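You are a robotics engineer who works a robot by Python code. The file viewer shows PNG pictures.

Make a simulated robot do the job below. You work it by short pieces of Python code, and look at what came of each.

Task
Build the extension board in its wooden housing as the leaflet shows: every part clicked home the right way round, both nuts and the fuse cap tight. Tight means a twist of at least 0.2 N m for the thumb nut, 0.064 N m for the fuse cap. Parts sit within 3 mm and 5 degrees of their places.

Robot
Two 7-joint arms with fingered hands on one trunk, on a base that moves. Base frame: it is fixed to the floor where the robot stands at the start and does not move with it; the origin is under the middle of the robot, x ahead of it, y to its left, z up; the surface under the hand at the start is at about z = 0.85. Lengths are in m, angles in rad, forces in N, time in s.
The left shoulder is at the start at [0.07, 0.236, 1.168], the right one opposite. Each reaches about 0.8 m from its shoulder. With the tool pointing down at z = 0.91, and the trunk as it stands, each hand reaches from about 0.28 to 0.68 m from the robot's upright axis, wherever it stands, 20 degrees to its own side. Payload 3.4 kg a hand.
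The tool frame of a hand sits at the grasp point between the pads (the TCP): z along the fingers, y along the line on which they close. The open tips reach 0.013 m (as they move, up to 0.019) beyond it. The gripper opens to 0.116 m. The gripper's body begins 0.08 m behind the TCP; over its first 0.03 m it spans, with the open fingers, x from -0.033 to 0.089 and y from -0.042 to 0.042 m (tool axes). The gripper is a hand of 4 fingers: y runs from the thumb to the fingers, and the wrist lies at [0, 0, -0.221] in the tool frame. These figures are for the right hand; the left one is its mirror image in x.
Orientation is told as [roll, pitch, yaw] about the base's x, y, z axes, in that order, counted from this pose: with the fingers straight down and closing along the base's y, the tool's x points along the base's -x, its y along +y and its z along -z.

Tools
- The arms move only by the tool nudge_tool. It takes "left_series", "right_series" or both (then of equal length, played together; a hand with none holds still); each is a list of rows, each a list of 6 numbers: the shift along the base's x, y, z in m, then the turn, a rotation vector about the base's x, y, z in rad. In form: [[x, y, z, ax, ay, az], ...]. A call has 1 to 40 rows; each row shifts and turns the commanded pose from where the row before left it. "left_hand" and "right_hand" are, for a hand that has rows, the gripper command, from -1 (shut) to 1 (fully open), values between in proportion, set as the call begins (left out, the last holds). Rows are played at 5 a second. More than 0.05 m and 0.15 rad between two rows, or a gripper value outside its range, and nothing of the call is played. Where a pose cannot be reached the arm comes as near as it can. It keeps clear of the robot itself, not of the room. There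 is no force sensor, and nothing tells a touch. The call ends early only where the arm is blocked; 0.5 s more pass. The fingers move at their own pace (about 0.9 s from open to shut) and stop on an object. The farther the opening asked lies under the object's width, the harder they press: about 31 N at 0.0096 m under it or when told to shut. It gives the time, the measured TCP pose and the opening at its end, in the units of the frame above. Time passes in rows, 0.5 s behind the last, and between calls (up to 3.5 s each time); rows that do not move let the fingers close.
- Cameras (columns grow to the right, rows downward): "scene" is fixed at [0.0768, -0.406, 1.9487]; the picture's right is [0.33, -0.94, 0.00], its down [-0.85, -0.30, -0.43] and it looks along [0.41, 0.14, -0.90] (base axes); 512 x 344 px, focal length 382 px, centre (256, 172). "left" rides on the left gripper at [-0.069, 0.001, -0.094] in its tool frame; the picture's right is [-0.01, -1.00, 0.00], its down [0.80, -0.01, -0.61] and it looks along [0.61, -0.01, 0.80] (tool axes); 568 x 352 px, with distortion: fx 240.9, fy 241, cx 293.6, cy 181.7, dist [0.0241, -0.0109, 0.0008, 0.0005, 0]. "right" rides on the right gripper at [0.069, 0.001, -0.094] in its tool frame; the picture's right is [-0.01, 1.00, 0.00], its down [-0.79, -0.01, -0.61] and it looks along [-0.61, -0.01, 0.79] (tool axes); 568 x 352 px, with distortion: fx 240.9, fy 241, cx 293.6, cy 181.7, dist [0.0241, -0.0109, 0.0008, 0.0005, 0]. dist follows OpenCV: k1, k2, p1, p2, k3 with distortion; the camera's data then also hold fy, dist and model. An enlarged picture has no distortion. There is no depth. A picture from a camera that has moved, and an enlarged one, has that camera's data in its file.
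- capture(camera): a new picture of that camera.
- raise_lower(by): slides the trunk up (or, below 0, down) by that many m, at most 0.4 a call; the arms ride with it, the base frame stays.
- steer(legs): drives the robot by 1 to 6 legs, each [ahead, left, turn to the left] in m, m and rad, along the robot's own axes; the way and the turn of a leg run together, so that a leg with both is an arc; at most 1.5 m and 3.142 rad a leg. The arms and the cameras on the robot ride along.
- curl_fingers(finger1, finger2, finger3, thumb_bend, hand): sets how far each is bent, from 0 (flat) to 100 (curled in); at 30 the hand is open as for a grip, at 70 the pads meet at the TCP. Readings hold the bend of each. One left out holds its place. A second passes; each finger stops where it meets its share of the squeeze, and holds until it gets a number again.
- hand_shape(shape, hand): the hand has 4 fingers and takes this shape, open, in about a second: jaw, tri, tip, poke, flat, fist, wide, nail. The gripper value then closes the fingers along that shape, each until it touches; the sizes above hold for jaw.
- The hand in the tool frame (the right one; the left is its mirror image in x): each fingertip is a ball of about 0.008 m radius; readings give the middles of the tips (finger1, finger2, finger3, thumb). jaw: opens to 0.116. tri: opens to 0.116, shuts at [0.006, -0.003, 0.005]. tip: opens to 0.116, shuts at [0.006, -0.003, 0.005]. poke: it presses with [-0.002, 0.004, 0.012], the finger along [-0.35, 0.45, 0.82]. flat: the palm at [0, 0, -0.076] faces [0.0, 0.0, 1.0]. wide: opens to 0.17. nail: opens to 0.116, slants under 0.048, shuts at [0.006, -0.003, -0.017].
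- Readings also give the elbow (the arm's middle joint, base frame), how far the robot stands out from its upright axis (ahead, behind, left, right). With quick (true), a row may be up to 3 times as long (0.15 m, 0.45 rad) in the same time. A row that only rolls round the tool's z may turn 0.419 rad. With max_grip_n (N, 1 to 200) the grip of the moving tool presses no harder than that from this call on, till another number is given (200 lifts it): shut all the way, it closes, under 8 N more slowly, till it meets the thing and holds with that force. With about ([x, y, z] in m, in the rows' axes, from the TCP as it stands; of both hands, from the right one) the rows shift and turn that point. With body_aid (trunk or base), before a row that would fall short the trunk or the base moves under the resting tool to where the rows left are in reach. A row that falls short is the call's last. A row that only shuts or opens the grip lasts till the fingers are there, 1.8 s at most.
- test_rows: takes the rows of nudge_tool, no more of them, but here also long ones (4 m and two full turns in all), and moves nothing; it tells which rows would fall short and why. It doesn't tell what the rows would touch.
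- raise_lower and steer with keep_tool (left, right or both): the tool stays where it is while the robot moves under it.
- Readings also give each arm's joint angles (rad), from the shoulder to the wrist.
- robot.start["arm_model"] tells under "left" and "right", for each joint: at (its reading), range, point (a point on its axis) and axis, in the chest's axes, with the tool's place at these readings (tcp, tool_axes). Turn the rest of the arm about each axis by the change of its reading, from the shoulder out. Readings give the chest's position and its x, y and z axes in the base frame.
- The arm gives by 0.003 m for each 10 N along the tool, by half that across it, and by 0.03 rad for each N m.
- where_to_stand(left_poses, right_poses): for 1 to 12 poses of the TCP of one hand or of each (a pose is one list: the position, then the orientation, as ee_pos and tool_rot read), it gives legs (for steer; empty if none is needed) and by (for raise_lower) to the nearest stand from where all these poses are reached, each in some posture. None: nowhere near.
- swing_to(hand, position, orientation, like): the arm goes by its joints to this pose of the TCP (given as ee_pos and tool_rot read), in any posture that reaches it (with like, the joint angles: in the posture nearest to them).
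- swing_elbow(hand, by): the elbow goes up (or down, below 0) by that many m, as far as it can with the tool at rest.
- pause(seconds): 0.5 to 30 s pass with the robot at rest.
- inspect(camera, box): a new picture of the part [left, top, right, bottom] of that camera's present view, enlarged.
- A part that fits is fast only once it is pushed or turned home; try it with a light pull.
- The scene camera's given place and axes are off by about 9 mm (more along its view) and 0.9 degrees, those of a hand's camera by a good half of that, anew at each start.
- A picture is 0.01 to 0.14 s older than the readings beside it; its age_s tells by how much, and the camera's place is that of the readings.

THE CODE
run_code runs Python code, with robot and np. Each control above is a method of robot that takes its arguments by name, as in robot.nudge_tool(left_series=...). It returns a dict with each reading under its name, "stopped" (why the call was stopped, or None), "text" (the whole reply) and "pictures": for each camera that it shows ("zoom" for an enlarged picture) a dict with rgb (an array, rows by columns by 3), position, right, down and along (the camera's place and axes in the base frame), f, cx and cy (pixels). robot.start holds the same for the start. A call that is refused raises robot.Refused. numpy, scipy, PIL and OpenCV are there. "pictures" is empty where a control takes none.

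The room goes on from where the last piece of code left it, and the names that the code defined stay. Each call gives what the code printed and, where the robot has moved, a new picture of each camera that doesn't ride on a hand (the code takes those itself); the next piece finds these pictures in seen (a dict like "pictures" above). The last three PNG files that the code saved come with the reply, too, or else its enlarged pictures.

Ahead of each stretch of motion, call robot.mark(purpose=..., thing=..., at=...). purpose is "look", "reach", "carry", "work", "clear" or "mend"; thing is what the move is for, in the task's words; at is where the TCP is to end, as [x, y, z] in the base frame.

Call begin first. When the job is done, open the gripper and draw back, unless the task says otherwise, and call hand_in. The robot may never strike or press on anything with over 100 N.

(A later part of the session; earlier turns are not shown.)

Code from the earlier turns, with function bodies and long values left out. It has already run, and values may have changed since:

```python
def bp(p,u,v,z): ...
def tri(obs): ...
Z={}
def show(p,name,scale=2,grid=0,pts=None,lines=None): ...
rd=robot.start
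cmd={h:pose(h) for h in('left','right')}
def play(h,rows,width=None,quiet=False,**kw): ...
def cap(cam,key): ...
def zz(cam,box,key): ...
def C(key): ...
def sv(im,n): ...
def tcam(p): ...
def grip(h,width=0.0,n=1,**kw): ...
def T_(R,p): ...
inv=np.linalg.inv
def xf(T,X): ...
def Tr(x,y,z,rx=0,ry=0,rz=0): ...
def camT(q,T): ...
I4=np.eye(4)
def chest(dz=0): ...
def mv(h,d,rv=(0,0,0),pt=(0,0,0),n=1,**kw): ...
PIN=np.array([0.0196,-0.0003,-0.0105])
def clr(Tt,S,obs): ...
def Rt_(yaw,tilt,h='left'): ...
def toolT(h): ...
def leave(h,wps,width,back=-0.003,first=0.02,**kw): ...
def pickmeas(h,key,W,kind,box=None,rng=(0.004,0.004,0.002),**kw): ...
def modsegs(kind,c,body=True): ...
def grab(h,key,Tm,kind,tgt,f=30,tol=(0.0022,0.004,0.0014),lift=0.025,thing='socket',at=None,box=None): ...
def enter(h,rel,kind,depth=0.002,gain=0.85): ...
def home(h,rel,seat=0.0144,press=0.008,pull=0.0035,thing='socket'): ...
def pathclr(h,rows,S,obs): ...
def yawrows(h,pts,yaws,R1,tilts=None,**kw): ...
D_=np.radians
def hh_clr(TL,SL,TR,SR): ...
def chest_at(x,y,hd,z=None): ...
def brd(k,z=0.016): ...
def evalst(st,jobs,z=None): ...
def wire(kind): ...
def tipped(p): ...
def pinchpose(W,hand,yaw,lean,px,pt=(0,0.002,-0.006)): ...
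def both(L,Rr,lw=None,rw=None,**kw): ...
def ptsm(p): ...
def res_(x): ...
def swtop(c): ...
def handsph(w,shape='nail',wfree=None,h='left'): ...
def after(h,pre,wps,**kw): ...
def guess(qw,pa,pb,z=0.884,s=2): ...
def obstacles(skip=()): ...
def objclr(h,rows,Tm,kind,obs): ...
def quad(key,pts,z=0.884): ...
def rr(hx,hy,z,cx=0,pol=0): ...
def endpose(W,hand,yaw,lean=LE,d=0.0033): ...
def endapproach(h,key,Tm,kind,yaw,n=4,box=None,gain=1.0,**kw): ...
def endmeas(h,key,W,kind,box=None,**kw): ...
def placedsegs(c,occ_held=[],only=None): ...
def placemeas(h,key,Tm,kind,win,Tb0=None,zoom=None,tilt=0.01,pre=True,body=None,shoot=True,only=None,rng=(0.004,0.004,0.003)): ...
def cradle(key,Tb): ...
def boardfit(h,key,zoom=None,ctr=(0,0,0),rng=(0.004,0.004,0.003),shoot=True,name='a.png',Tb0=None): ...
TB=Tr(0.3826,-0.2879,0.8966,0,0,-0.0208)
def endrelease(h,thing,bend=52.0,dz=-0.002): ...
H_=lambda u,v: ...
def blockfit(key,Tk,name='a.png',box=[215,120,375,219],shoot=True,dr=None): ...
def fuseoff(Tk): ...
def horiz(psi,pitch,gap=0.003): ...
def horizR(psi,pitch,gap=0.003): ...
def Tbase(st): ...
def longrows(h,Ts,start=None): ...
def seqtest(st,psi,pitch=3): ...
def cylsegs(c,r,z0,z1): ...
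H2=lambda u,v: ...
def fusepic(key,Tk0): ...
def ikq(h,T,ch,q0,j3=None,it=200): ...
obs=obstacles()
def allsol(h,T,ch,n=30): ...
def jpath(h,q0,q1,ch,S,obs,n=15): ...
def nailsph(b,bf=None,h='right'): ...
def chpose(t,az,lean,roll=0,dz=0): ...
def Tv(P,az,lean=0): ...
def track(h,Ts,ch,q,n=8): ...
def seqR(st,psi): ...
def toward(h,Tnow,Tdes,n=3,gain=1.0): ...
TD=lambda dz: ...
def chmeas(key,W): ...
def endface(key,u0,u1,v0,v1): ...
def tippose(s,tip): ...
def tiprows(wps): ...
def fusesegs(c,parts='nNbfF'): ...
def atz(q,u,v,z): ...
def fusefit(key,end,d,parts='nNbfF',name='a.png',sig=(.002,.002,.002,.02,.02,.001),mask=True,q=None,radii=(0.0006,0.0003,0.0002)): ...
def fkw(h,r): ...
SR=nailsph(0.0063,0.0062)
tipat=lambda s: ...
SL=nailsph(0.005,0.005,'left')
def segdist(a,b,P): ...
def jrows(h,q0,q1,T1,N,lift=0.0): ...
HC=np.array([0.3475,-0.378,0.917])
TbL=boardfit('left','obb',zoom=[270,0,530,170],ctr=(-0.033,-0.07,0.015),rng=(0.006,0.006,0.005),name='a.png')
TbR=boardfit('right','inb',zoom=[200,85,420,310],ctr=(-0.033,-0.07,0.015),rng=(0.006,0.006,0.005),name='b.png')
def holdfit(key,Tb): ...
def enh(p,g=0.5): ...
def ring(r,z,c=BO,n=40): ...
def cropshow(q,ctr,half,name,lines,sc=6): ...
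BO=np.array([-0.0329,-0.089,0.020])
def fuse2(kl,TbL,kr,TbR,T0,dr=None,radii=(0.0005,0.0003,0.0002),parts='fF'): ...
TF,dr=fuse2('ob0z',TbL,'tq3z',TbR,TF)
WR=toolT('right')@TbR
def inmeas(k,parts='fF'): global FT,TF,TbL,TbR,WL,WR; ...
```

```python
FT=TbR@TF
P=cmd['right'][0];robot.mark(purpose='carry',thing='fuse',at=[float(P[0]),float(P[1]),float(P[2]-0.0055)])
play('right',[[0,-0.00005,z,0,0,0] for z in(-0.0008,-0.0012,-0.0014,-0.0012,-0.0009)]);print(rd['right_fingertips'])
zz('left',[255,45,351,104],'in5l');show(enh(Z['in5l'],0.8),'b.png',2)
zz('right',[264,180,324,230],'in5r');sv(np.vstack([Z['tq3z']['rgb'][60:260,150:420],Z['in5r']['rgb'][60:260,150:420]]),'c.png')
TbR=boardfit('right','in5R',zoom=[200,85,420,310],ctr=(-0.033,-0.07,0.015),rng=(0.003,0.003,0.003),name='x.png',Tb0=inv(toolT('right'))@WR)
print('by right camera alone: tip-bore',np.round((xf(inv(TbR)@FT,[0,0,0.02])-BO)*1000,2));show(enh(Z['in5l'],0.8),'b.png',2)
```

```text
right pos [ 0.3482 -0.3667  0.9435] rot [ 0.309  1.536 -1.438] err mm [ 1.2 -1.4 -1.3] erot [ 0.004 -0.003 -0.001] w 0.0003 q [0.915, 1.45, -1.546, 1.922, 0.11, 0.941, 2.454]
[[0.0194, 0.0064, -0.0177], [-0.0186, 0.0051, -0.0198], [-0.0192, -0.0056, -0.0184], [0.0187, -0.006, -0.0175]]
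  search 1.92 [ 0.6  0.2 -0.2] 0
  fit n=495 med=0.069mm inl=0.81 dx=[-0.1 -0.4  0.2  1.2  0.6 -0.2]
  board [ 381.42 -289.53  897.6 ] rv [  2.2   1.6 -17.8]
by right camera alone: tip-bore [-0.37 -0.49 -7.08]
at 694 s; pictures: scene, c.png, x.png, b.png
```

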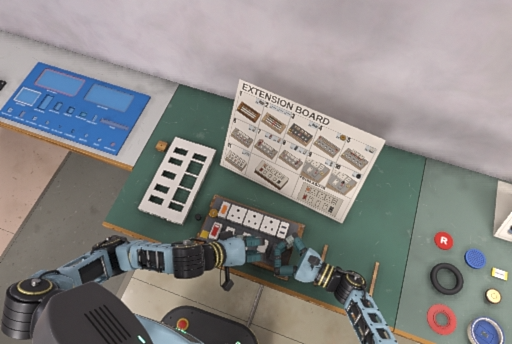

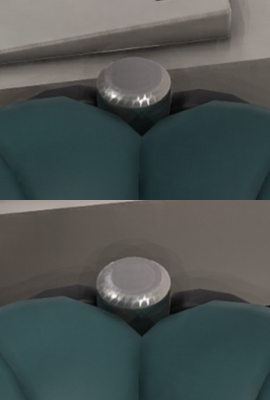

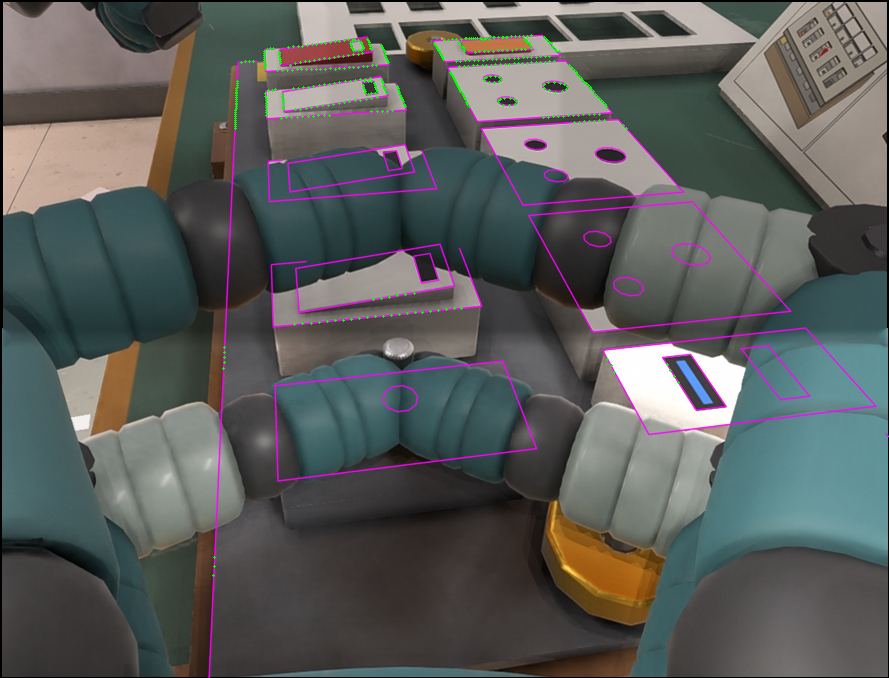

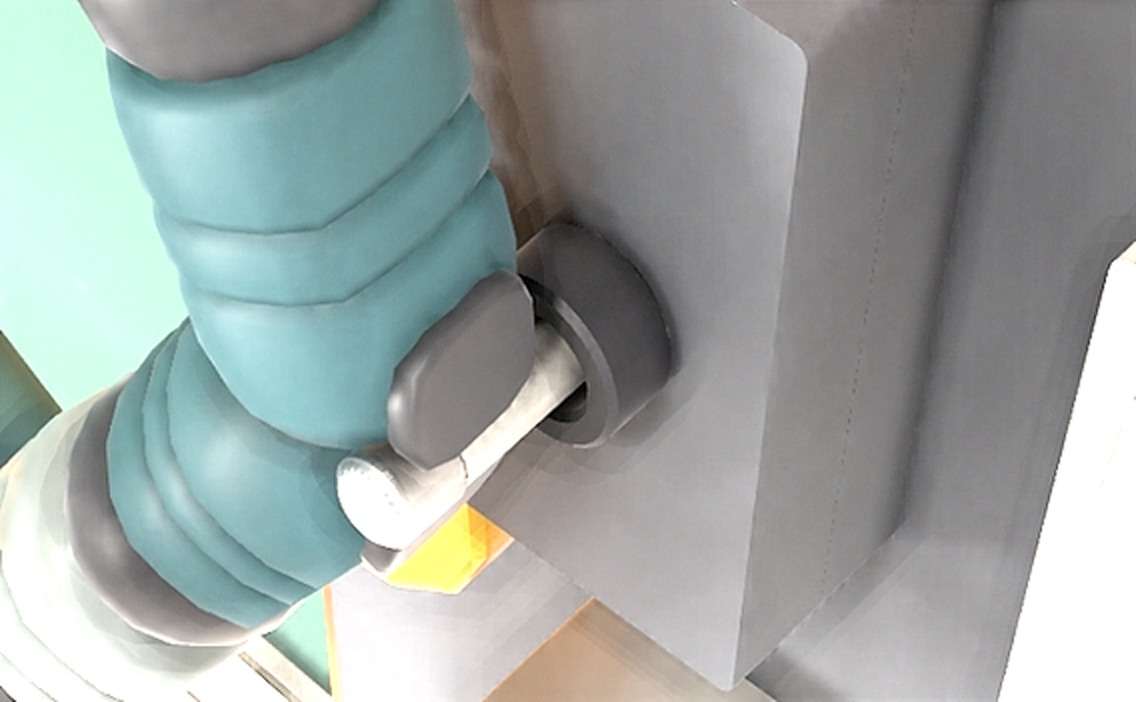

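```python
P=cmd['right'][0];robot.mark(purpose='clear',thing='fuse',at=[float(x) for x in P])
grip('right',0.014);print(rd['right_fingertips'])
zz('left',[255,45,351,104],'in6l');show(enh(Z['in6l'],0.8),'b.png',2)
zz('right',[244,160,340,240],'in6r');show(Z['in6r'],'a.png',2)
```

```text
right pos [ 0.348  -0.367   0.9433] rot [ 0.299  1.532 -1.447] err mm [ 1.  -1.7 -1.5] erot [ 0.    -0.004 -0.   ] w 0.015 q [0.915, 1.45, -1.546, 1.922, 0.108, 0.941, 2.454]
[[0.0185, 0.0153, -0.0181], [-0.0196, 0.0151, -0.0184], [-0.019, -0.0153, -0.0175], [0.0193, -0.0153, -0.0181]]
at 695 s; pictures: scene, b.png, a.png
```

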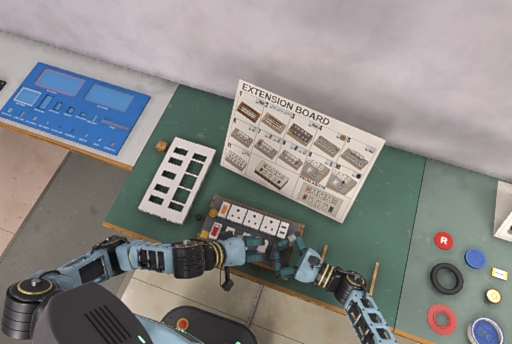

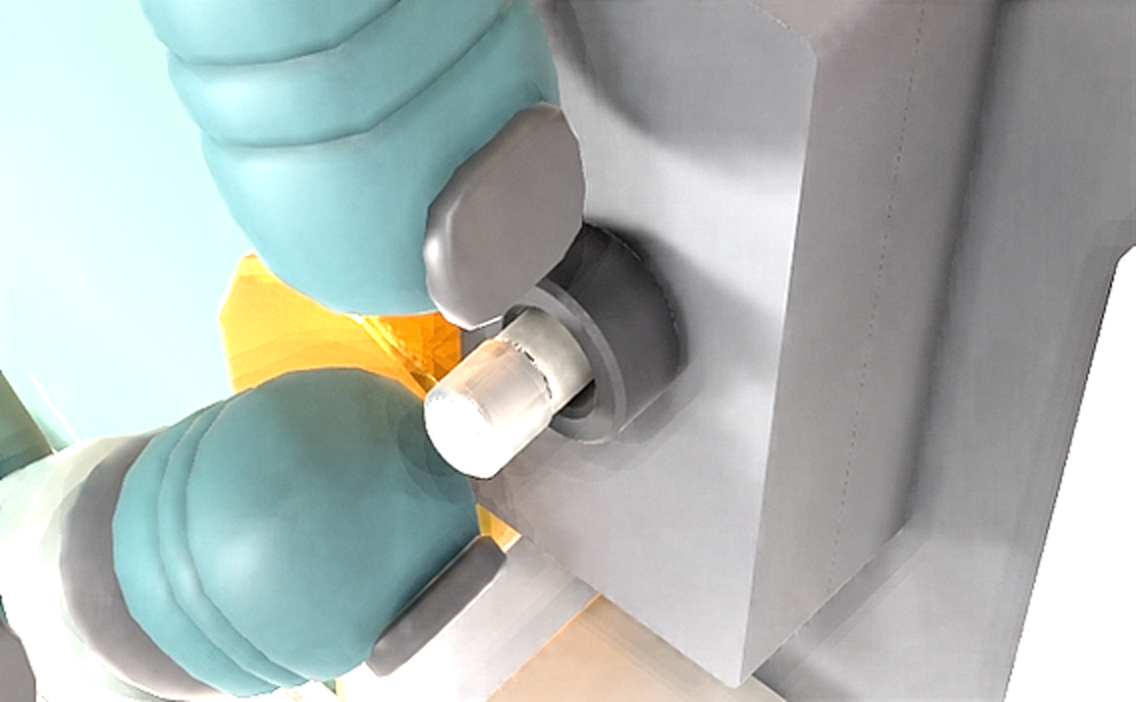

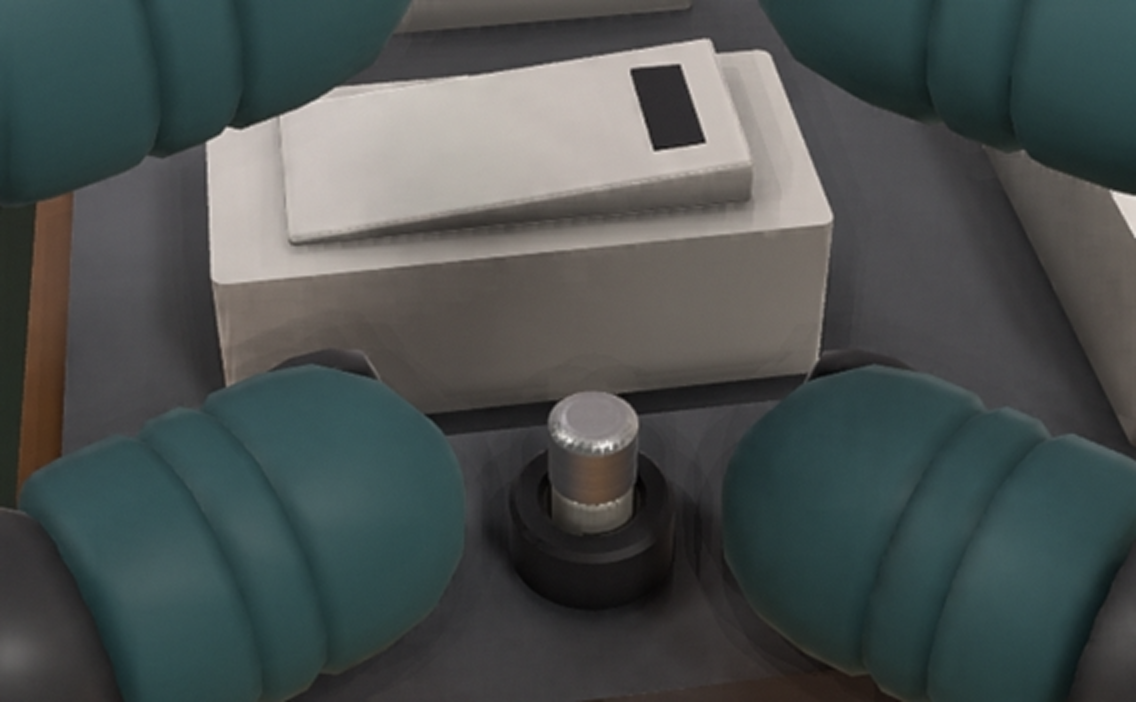

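```python
TbR=boardfit('right','in6R',zoom=[200,85,420,310],ctr=(-0.033,-0.07,0.015),rng=(0.002,0.002,0.002),name='x.png',Tb0=TbR)
TbL=boardfit('left','in6L',zoom=[270,0,530,170],ctr=(-0.033,-0.07,0.015),rng=(0.002,0.002,0.0015),name='x.png',Tb0=TbL)
ql=camT(tcam(Z['in6l']),TbL);qr=camT(tcam(Z['in6r']),TbR)
X,e=tri([(ql,*H2(456,438)),(qr,*H2(593,416))]);print('fuse top - bore',np.round((X-BO)*1000,2),np.array(e)*1000)
zz('scene',[298,155,362,205],'lf1');show(Z['lf1'],'a.png',2)
print([k for k in Z if 'lf' in k.lower() or 'leaf' in k.lower()])
p=cap('right','in6');show(p,'b.png',2)
```

```text
search 1.9 [ 0.   0.8 -0.4] 0
  fit n=605 med=0.068mm inl=0.82 dx=[ 0.1 -0.5  0.5  0.4 -0.3 -0.1]
  board [ 381.35 -289.6   897.46] rv [  0.9   1.3 -17.7]
  search 1.79 [-0.4  0.  -0.3] 0
  fit n=330 med=0.031mm inl=0.93 dx=[ 0.4 -0.  -0.2 -0.7  0.7 -0.2]
  board [ 383.42 -290.26  896.6 ] rv [  0.4   1.5 -23.5]
fuse top - bore [ 0.   -0.26  6.85] [0.0363 0.0363]
['lf', 'lf9', 'lf9b', 'lf1']
at 695 s; pictures: x.png, a.png, b.png
```

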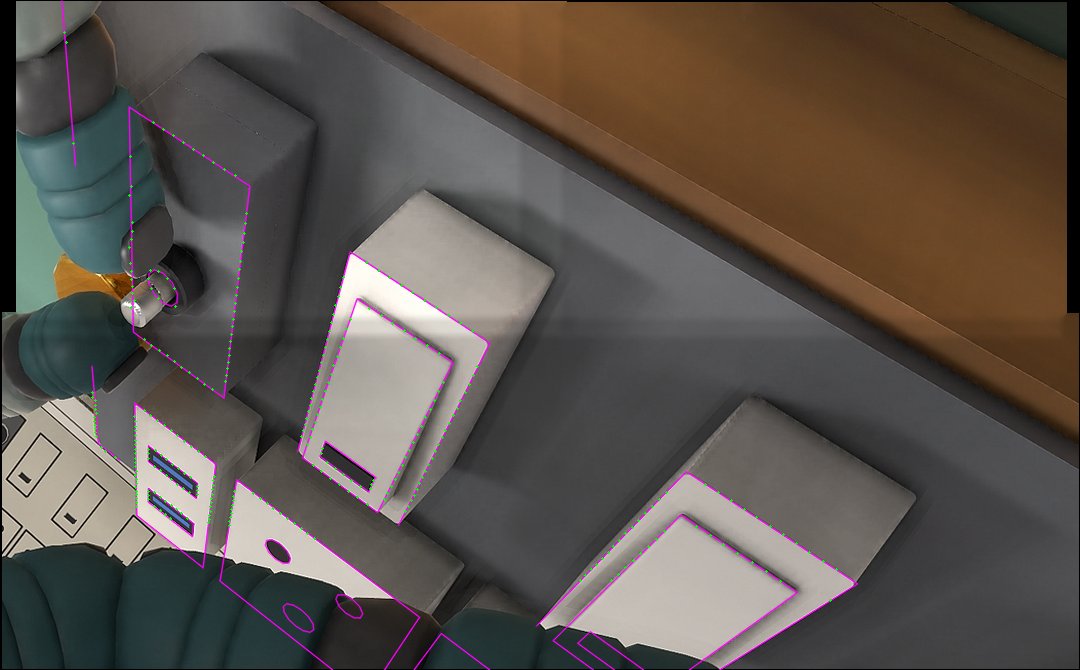

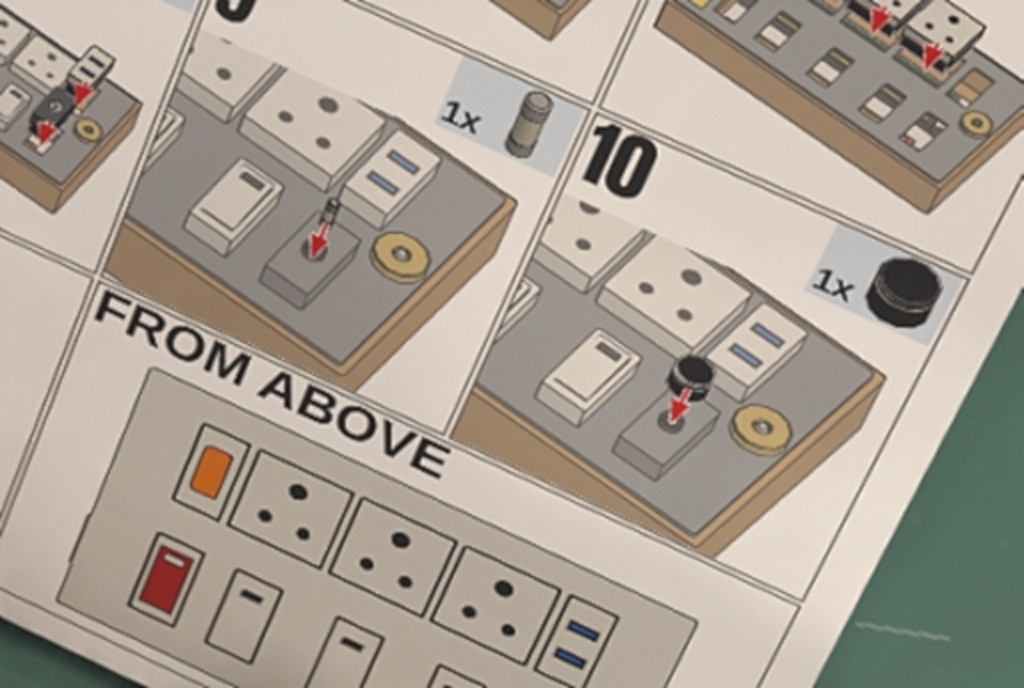

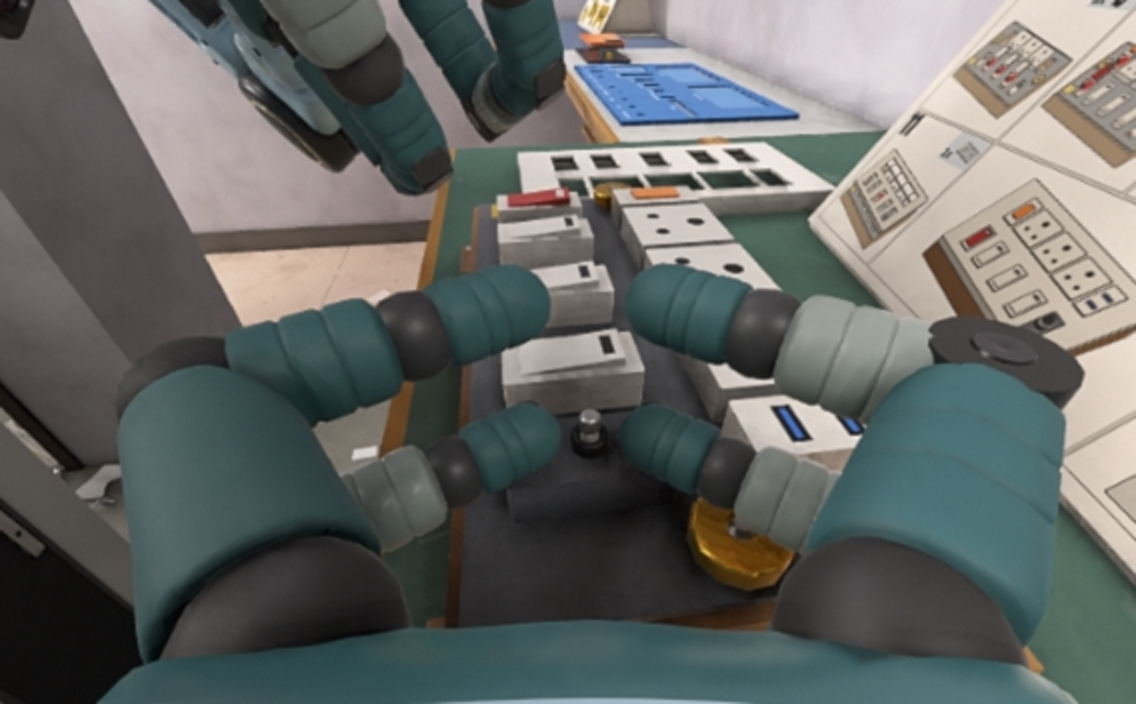

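```python
top=X.copy();WR=toolT('right')@TbR;WL=toolT('left')@TbL
ballb=xf(inv(TbR),[-0.019,-0.0005,-0.018]);print('ball middle in board rel. fuse top',np.round((ballb-top)*1000,1))
d=WR[:3,:3]@(top+[0,0,0.0076+0.0025]-ballb);print(d)
T1=Tr(*d)@toolT('right');print(hh_clr(toolT('left'),SL,T1,SR)[0])
robot.mark(purpose='work',thing='fuse',at=[float(x) for x in T1[:3,3]-[0,0,0.006]])
play('right',[[0,0,d[2]*0.35,0,0,0],[d[0]*0.15,d[1]*0.15,d[2]*0.5,0,0,0],[d[0]*0.25,d[1]*0.25,d[2]*0.15,0,0,0]])
play('right',[[d[0]*0.35,d[1]*0.35,0,0,0,0],[d[0]*0.25,d[1]*0.25,0,0,0,0]],width=0.0);print(rd['right_fingertips'])
zz('left',[245,55,341,114],'in7l');
TbR=boardfit('right','in7R',zoom=[200,85,420,310],ctr=(-0.033,-0.07,0.015),rng=(0.003,0.003,0.003),name='x.png',Tb0=inv(toolT('right'))@WR)
ballb=xf(inv(TbR),[-0.019,-0.0005,-0.018]);print('ball middle in board rel. fuse top',np.round((ballb-top)*1000,1));show(enh(Z['in7l'],0.8),'b.png',2)
```

```text
ball middle in board rel. fuse top [-1.4 -8.6 -0.4]
[0.0016 0.0086 0.0105]
27.5
right pos [ 0.3494 -0.3624  0.9536] rot [ 0.3    1.534 -1.446] err mm [ 1.8 -0.5 -1.7] erot [ 0.002 -0.003 -0.   ] w 0.0153 q [0.93, 1.464, -1.531, 1.953, 0.103, 0.923, 2.485]
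right pos [ 0.3519 -0.3578  0.9538] rot [ 0.305  1.534 -1.441] err mm [ 3.4 -1.1 -1.5] erot [ 0.002 -0.004 -0.   ] w 0.0 q [0.93, 1.456, -1.529, 1.957, 0.101, 0.908, 2.489]
[[0.0188, 0.0069, -0.0182], [-0.0182, 0.0071, -0.0171], [-0.019, -0.0056, -0.017], [0.019, -0.0071, -0.0181]]
  search 1.85 [0.6 1.4 0.2] 0
  fit n=343 med=0.085mm inl=0.82 dx=[-0.1 -0.3  0.3 -0.5 -1.1 -0.1]
  board [ 381.95 -288.48  897.97] rv [  0.4   0.2 -17.8]
ball middle in board rel. fuse top [ 0.8 -0.3 11.5]
at 697 s; pictures: scene, x.png, b.png
```

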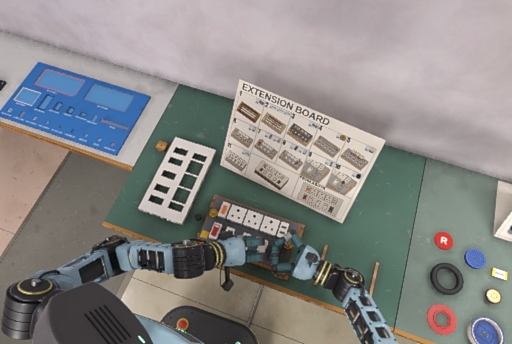

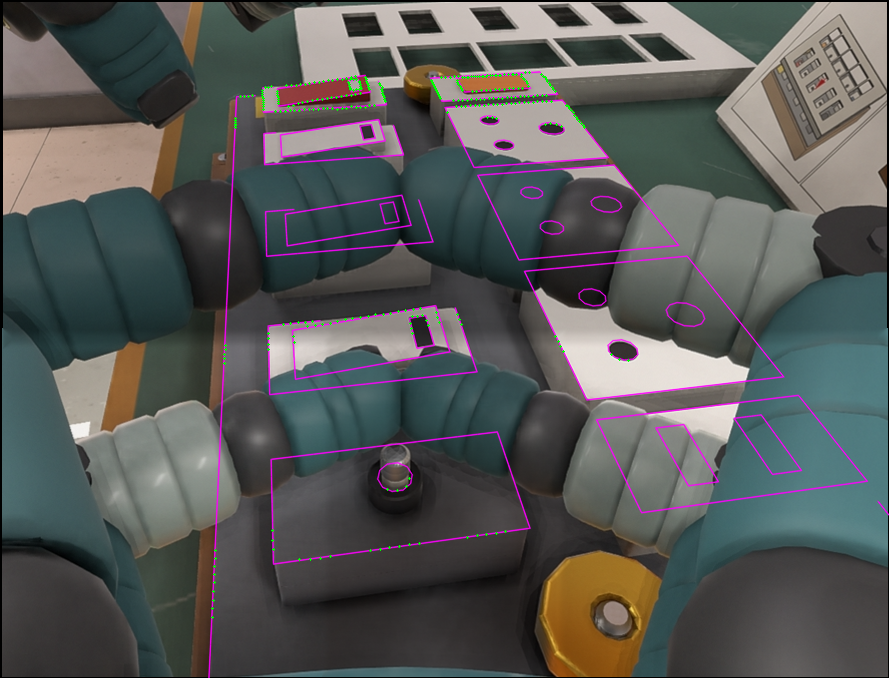

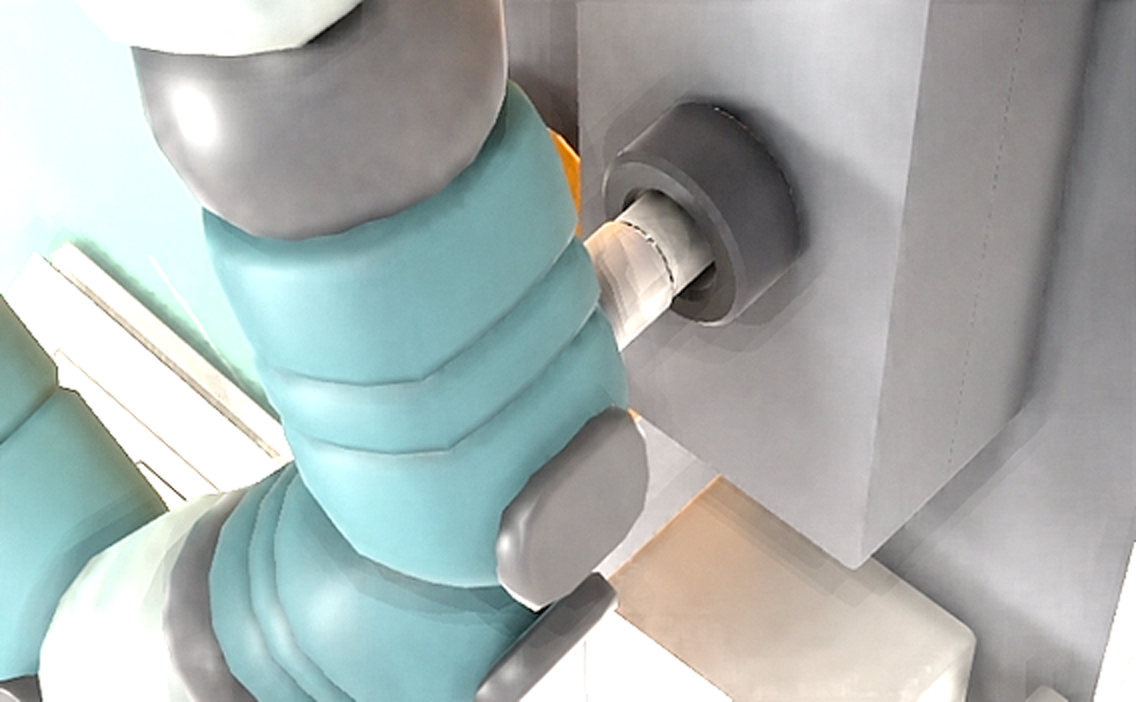

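```python
WR=toolT('right')@TbR
play('right',[[-0.0003,0.0001,-0.002,0,0,0],[-0.0003,0.0001,-0.0026,0,0,0]]+[[0,0,-0.0015,0,0,0]]*3);print(rd['right_fingertips'])
zz('left',[245,55,341,114],'in8l')
Tq_=boardfit('right','in8R',zoom=[200,85,420,310],ctr=(-0.033,-0.07,0.015),rng=(0.003,0.003,0.003),name='x.png',Tb0=inv(toolT('right'))@WR)
print('ball middle rel. fuse top (rigid hand)',np.round((xf(inv(Tq_),[-0.019,-0.0005,-0.018])-top)*1000,1));show(enh(Z['in8l'],0.8),'b.png',2)
```

```text
right pos [ 0.3512 -0.3565  0.9477] rot [ 0.326  1.532 -1.417] err mm [3.3 0.  1.5] erot [ 0.001 -0.005  0.003] w 0.0 q [0.92, 1.438, -1.532, 1.943, 0.103, 0.909, 2.471]
[[0.0192, 0.0055, -0.0181], [-0.0198, 0.0053, -0.0181], [-0.0189, -0.0055, -0.0181], [0.019, -0.0071, -0.0181]]
  search 1.87 [-0.2  0.2  0.2] 0
  fit n=418 med=0.082mm inl=0.80 dx=[-0.2 -0.3  0.4  0.7  1.2  0.8]
  board [ 381.52 -288.58  898.62] rv [  1.1   1.4 -17.1]
ball middle rel. fuse top (rigid hand) [0.5 1.6 4.8]
at 699 s; pictures: scene, x.png, b.png
```

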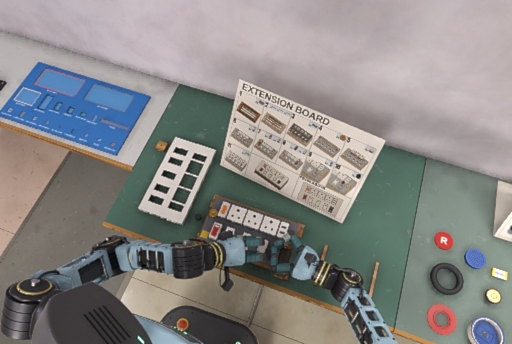

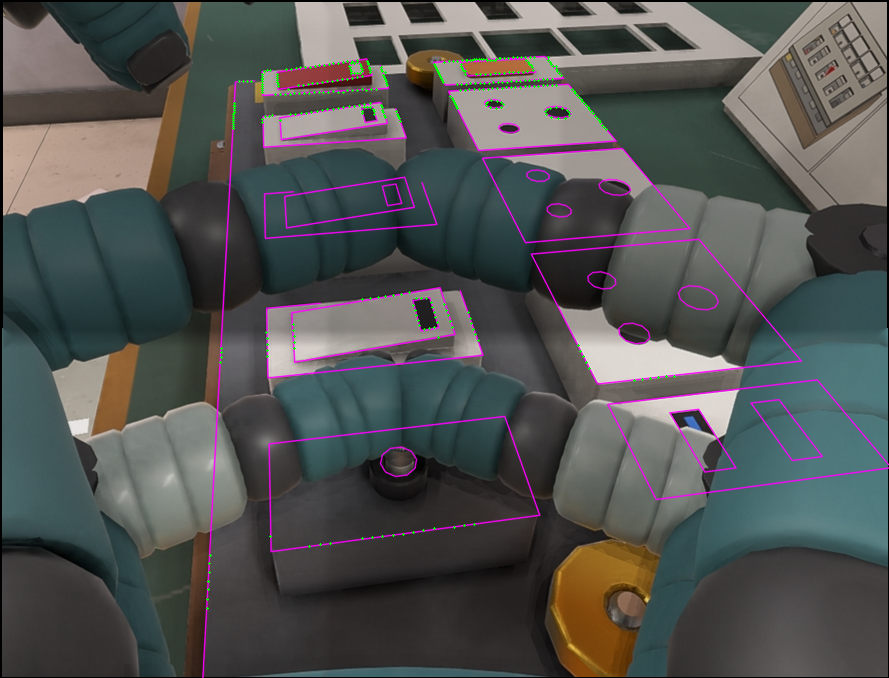

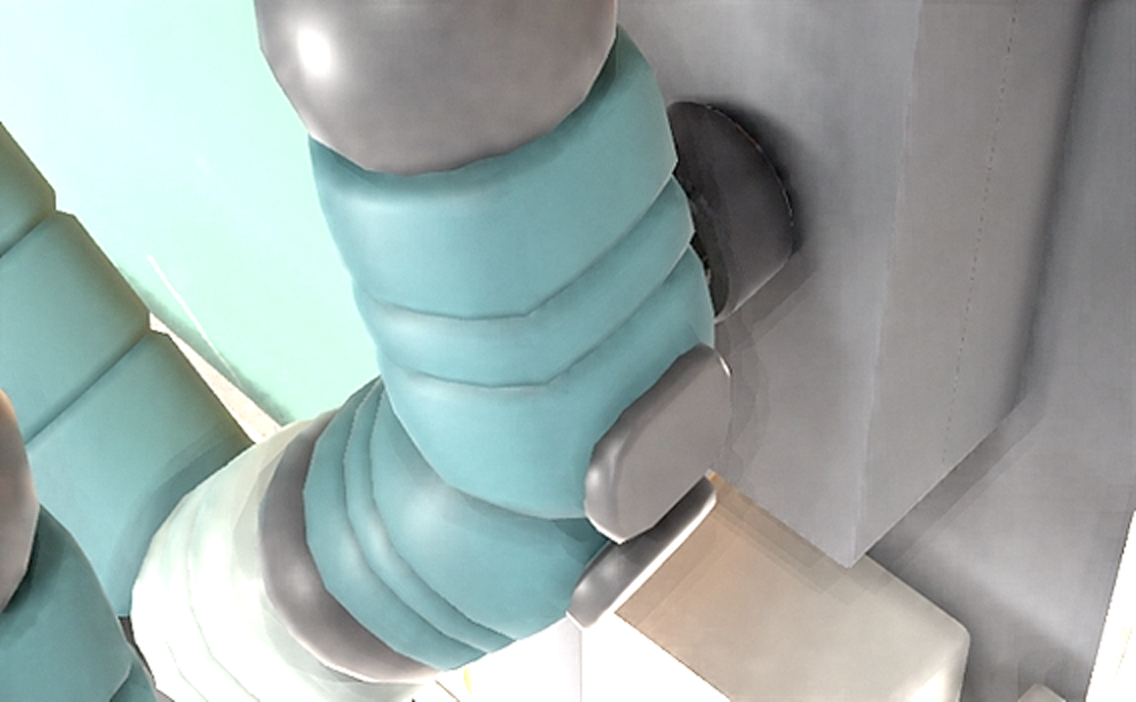

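```python
zz('right',[264,205,324,255],'in8r');show(enh(Z['in8r'],0.8),'c.png',2)
P=cmd['right'][0];bk=-cmd['right'][1][:,2]*[1,1,0]
robot.mark(purpose='clear',thing='fuse',at=[float(x) for x in P+bk*0.035+[0,0,0.016]])
play('right',[[0,0,0.004,0,0,0],[0,0,0.006,0,0,0],list(bk*0.008+[0,0,0.004])+[0,0,0],list(bk*0.017+[0,0,0.002])+[0,0,0],list(bk*0.01)+[0,0,0]])
zz('left',[255,45,351,104],'in9l');show(enh(Z['in9l'],0.8),'b.png',2)
TbL=boardfit('left','in9L',zoom=[270,0,530,170],ctr=(-0.033,-0.07,0.015),rng=(0.002,0.002,0.0015),name='x.png',Tb0=TbL)
ql=camT(tcam(Z['in9l']),TbL);show(ql,'a.png',2,lines=[ring(0.002,top[2],top),ring(0.0029,0.0196)]);show(enh(Z['in8r'],0.8),'c.png',2)
```

```text
right pos [ 0.3446 -0.3911  0.9616] rot [ 0.305  1.532 -1.44 ] err mm [ 2.8 -0.1 -0.6] erot [ 0.    -0.004  0.001] w 0.0 q [0.925, 1.529, -1.515, 1.929, 0.096, 1.009, 2.506]
  search 1.87 [ 0.8  0.  -0.7] 0
  fit n=345 med=0.030mm inl=0.94 dx=[-0.7  0.1  0.5  0.7 -0.8  0.3]
  board [ 383.75 -290.7   897.94] rv [  0.9  -0.1 -21.9]
at 701 s; pictures: scene, x.png, a.png, c.png
```

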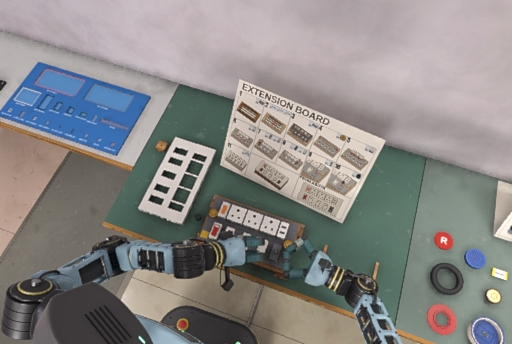

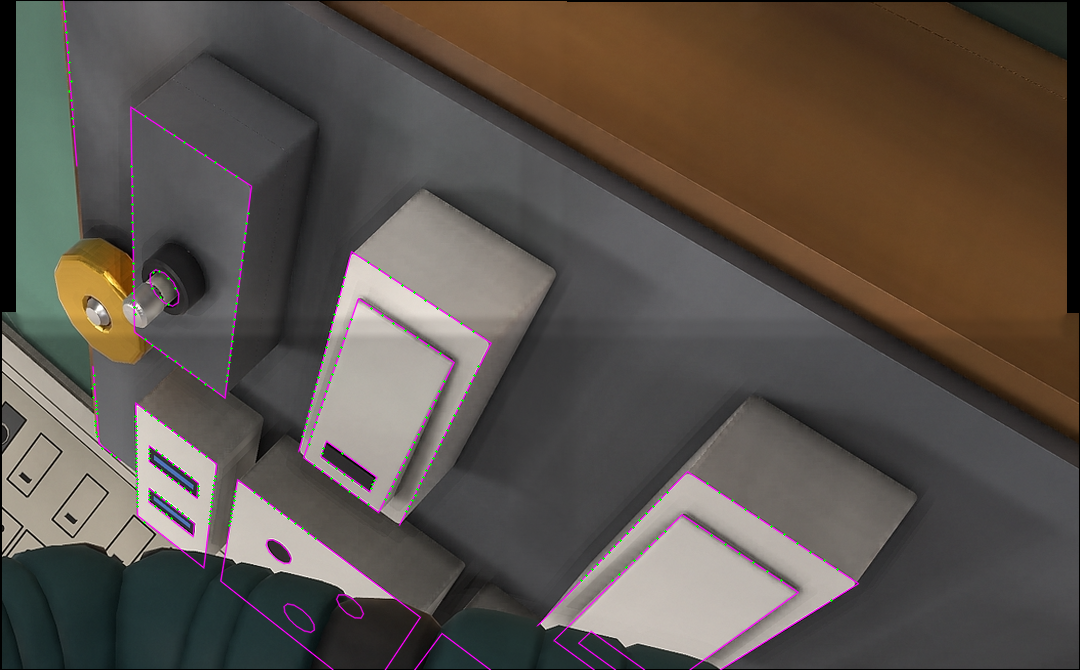

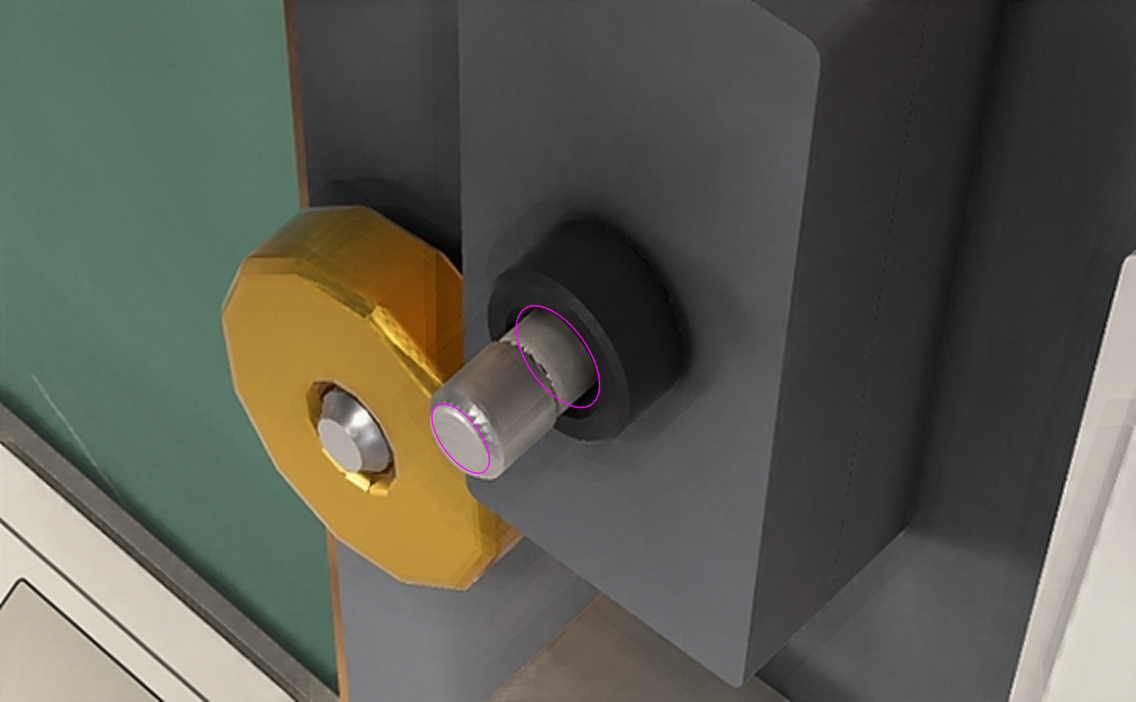

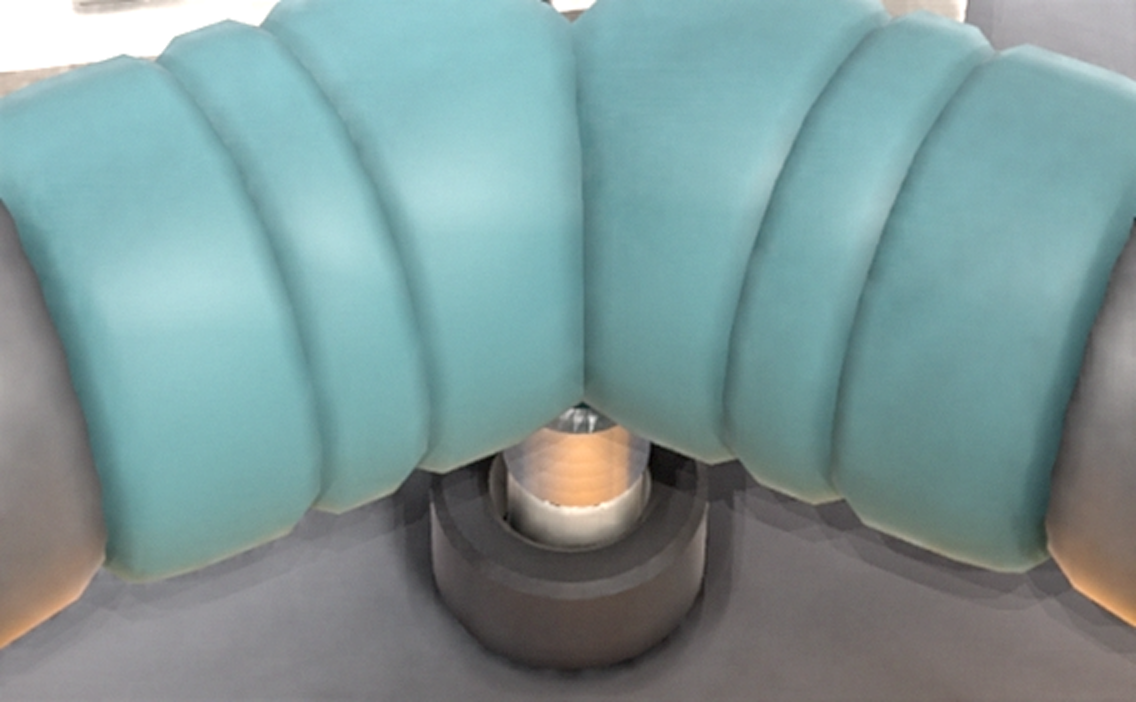

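```python
print(PIN)
zz('scene',[135,130,235,230],'cs0');show(Z['cs0'],'a.png',2)
zz('scene',[180,200,220,232],'cs1');show(Z['cs1'],'b.png',2)
show(Z['cv0'],'c.png',1)
```

```text
[ 0.0196 -0.0003 -0.0105]
at 701 s; pictures: a.png, b.png, c.png
```

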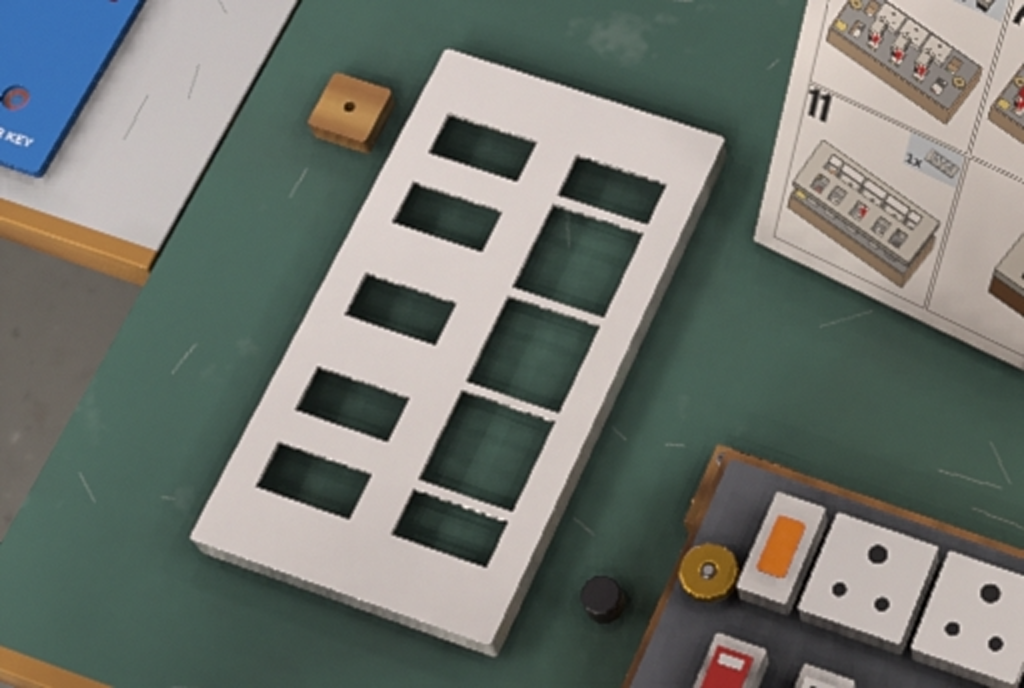

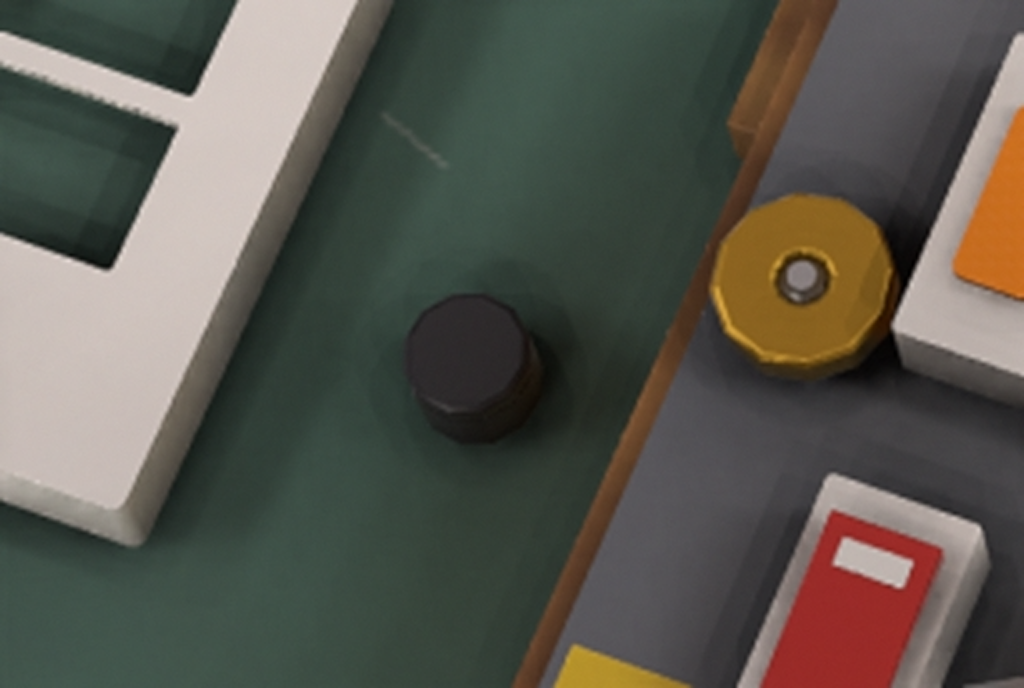

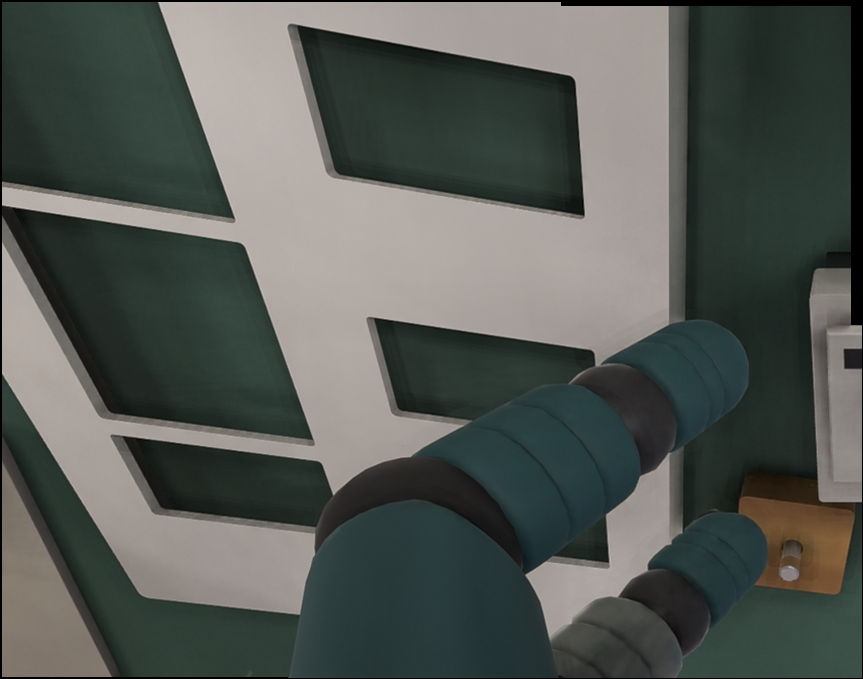

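```python
qs=C('cs1');cp_=bp(qs,*H2(467,350),0.861);nl=bp(qs,*H2(802,280),0.8966+0.008);print(cp_,nl,xf(TB,[0.014,0.115,0.008]))
CAP=cp_+(xf(TB,[0.014,0.115,0.008])-nl)*[1,1,0]+[0,-0.001,0];print('cap top',CAP)
NT=np.array([-0.019,-0.0005,-0.0063])
def cappose(top,az,lean,dz=0,below=0.0045):
    R=Rt_(D_(az+180),D_(-lean),'right');return T_(R,np.array(top)+[0,0,dz-below]-R@NT)
obs['cover']=(I4,(0.3485,-0.0895,0.84),(0.62,0.05,0.862));obs['fuse']=(T_(np.eye(3),HC),(-0.003,-0.003,0),(0.003,0.003,0.007))
for ln in(10,12,14,16): print(ln,{k:v for k,v in clr(cappose(CAP,89,ln),nailsph(0.018),obs).items() if v<15},{k:v for k,v in clr(cappose(CAP,89,ln),nailsph(0.012,0.005),obs).items() if v<15})
Thv=cappose(CAP,89,14,dz=0.03);TW=T_(Rt_(D_(180),0,'left'),(0.484,0.05,1.04));chn=chest()
qR1,e,_=ikq('right',Thv,chn,[1.45,0.2,-1.5,1.5,-1.5,1.5,-2.0],-1.5);print(np.round(qR1,2),e)
qL1,e,_=ikq('left',TW,chn,[1.9,0.8,-1.8,1.5,1.7,-1.6,-1.0],-1.7);print(np.round(qL1,2),e)
N=26
Lr,LT=jrows('left',np.array(rd['left_joint angles']),qL1,TW,18,0.03);LT+= [LT[-1]]*(N-18)
Rr,RT=jrows('right',np.array(rd['right_joint angles']),qR1,Thv,N,0.04)
SR=nailsph(0.018)
print([min(clr(T,SL,obs).values()) for T in LT]);print([min(clr(T,SR,obs).values()) for T in RT]);print([hh_clr(LT[i],SL,RT[i],SR)[0] for i in range(N)])
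print([np.round(T[:3,3],2).tolist() for T in RT[::3]],np.linalg.norm(np.array(Rr)[:,3:],axis=1).max())
Lr+=[[0.]*6]*(N-18);print(robot.test_rows(left_series=Lr,right_series=Rr)['text'].split('\n')[0])
```

```text
[ 0.3879 -0.1245  0.861 ] [ 0.3994 -0.1748  0.9046] [ 0.399  -0.1732  0.9046]
cap top [ 0.3875 -0.124   0.861 ]
10 {'cover': -0.4, 'plate': 11.9, 'table': 6.3} {'cover': -0.4, 'plate': 11.9, 'table': 6.3}
12 {'cover': 0.4, 'plate': 10.3, 'table': 6.2} {'cover': 0.6, 'plate': 10.3, 'table': 6.2}
14 {'cover': 1.5, 'plate': 8.7, 'table': 6.1} {'cover': 1.6, 'plate': 8.7, 'table': 6.1}
16 {'cover': 2.7, 'plate': 7.1, 'table': 5.9} {'cover': 2.8, 'plate': 7.2, 'table': 5.9}
[ 1.37  0.19 -1.5   1.55 -1.71  1.34 -1.77] 5.548504393145479e-07
[ 1.9   0.74 -1.7   1.42  1.79 -1.72 -0.91] 1.2042131529051472e-05
[36.1, 32.7, 27.8, 22.8, 8.9, 0.3, -4.1, -1.2, 9.1, 38.7, 73.5, 109.8, 131.1, 149.0, 162.7, 170.8, 175.9, 179.8, 179.8, 179.8, 179.8, 179.8, 179.8, 179.8, 179.8, 179.8]
[22.8, 21.2, 20.1, 19.8, 16.7, 12.5, 0.9, -9.3, -11.8, -15.4, -13.9, -16.5, -7.2, -9.9, -13.9, -16.4, -21.0, -19.3, -16.3, -18.8, -12.7, -7.6, 0.7, 7.7, 14.0, 18.7]
[np.float64(39.8), np.float64(34.6), np.float64(26.8), np.float64(17.0), np.float64(14.1), np.float64(27.4), np.float64(39.2), np.float64(63.9), np.float64(99.2), np.float64(136.8), np.float64(168.7), np.float64(185.5), np.float64(183.1), np.float64(179.7), np.float64(180.3), np.float64(180.9), np.float64(178.0), np.float64(165.4), np.float64(134.4), np.float64(112.8), np.float64(99.8), np.float64(93.1), np.float64(90.3), np.float64(89.5), np.float64(89.5), np.float64(89.8)]
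[[0.34, -0.39, 0.96], [0.34, -0.37, 0.96], [0.33, -0.34, 0.96], [0.31, -0.29, 0.95], [0.31, -0.24, 0.93], [0.33, -0.19, 0.9], [0.36, -0.15, 0.89], [0.38, -0.12, 0.88], [0.39, -0.11, 0.88]] 0.4252587253147606
every row is in reach
at 701 s; pictures: scene
```

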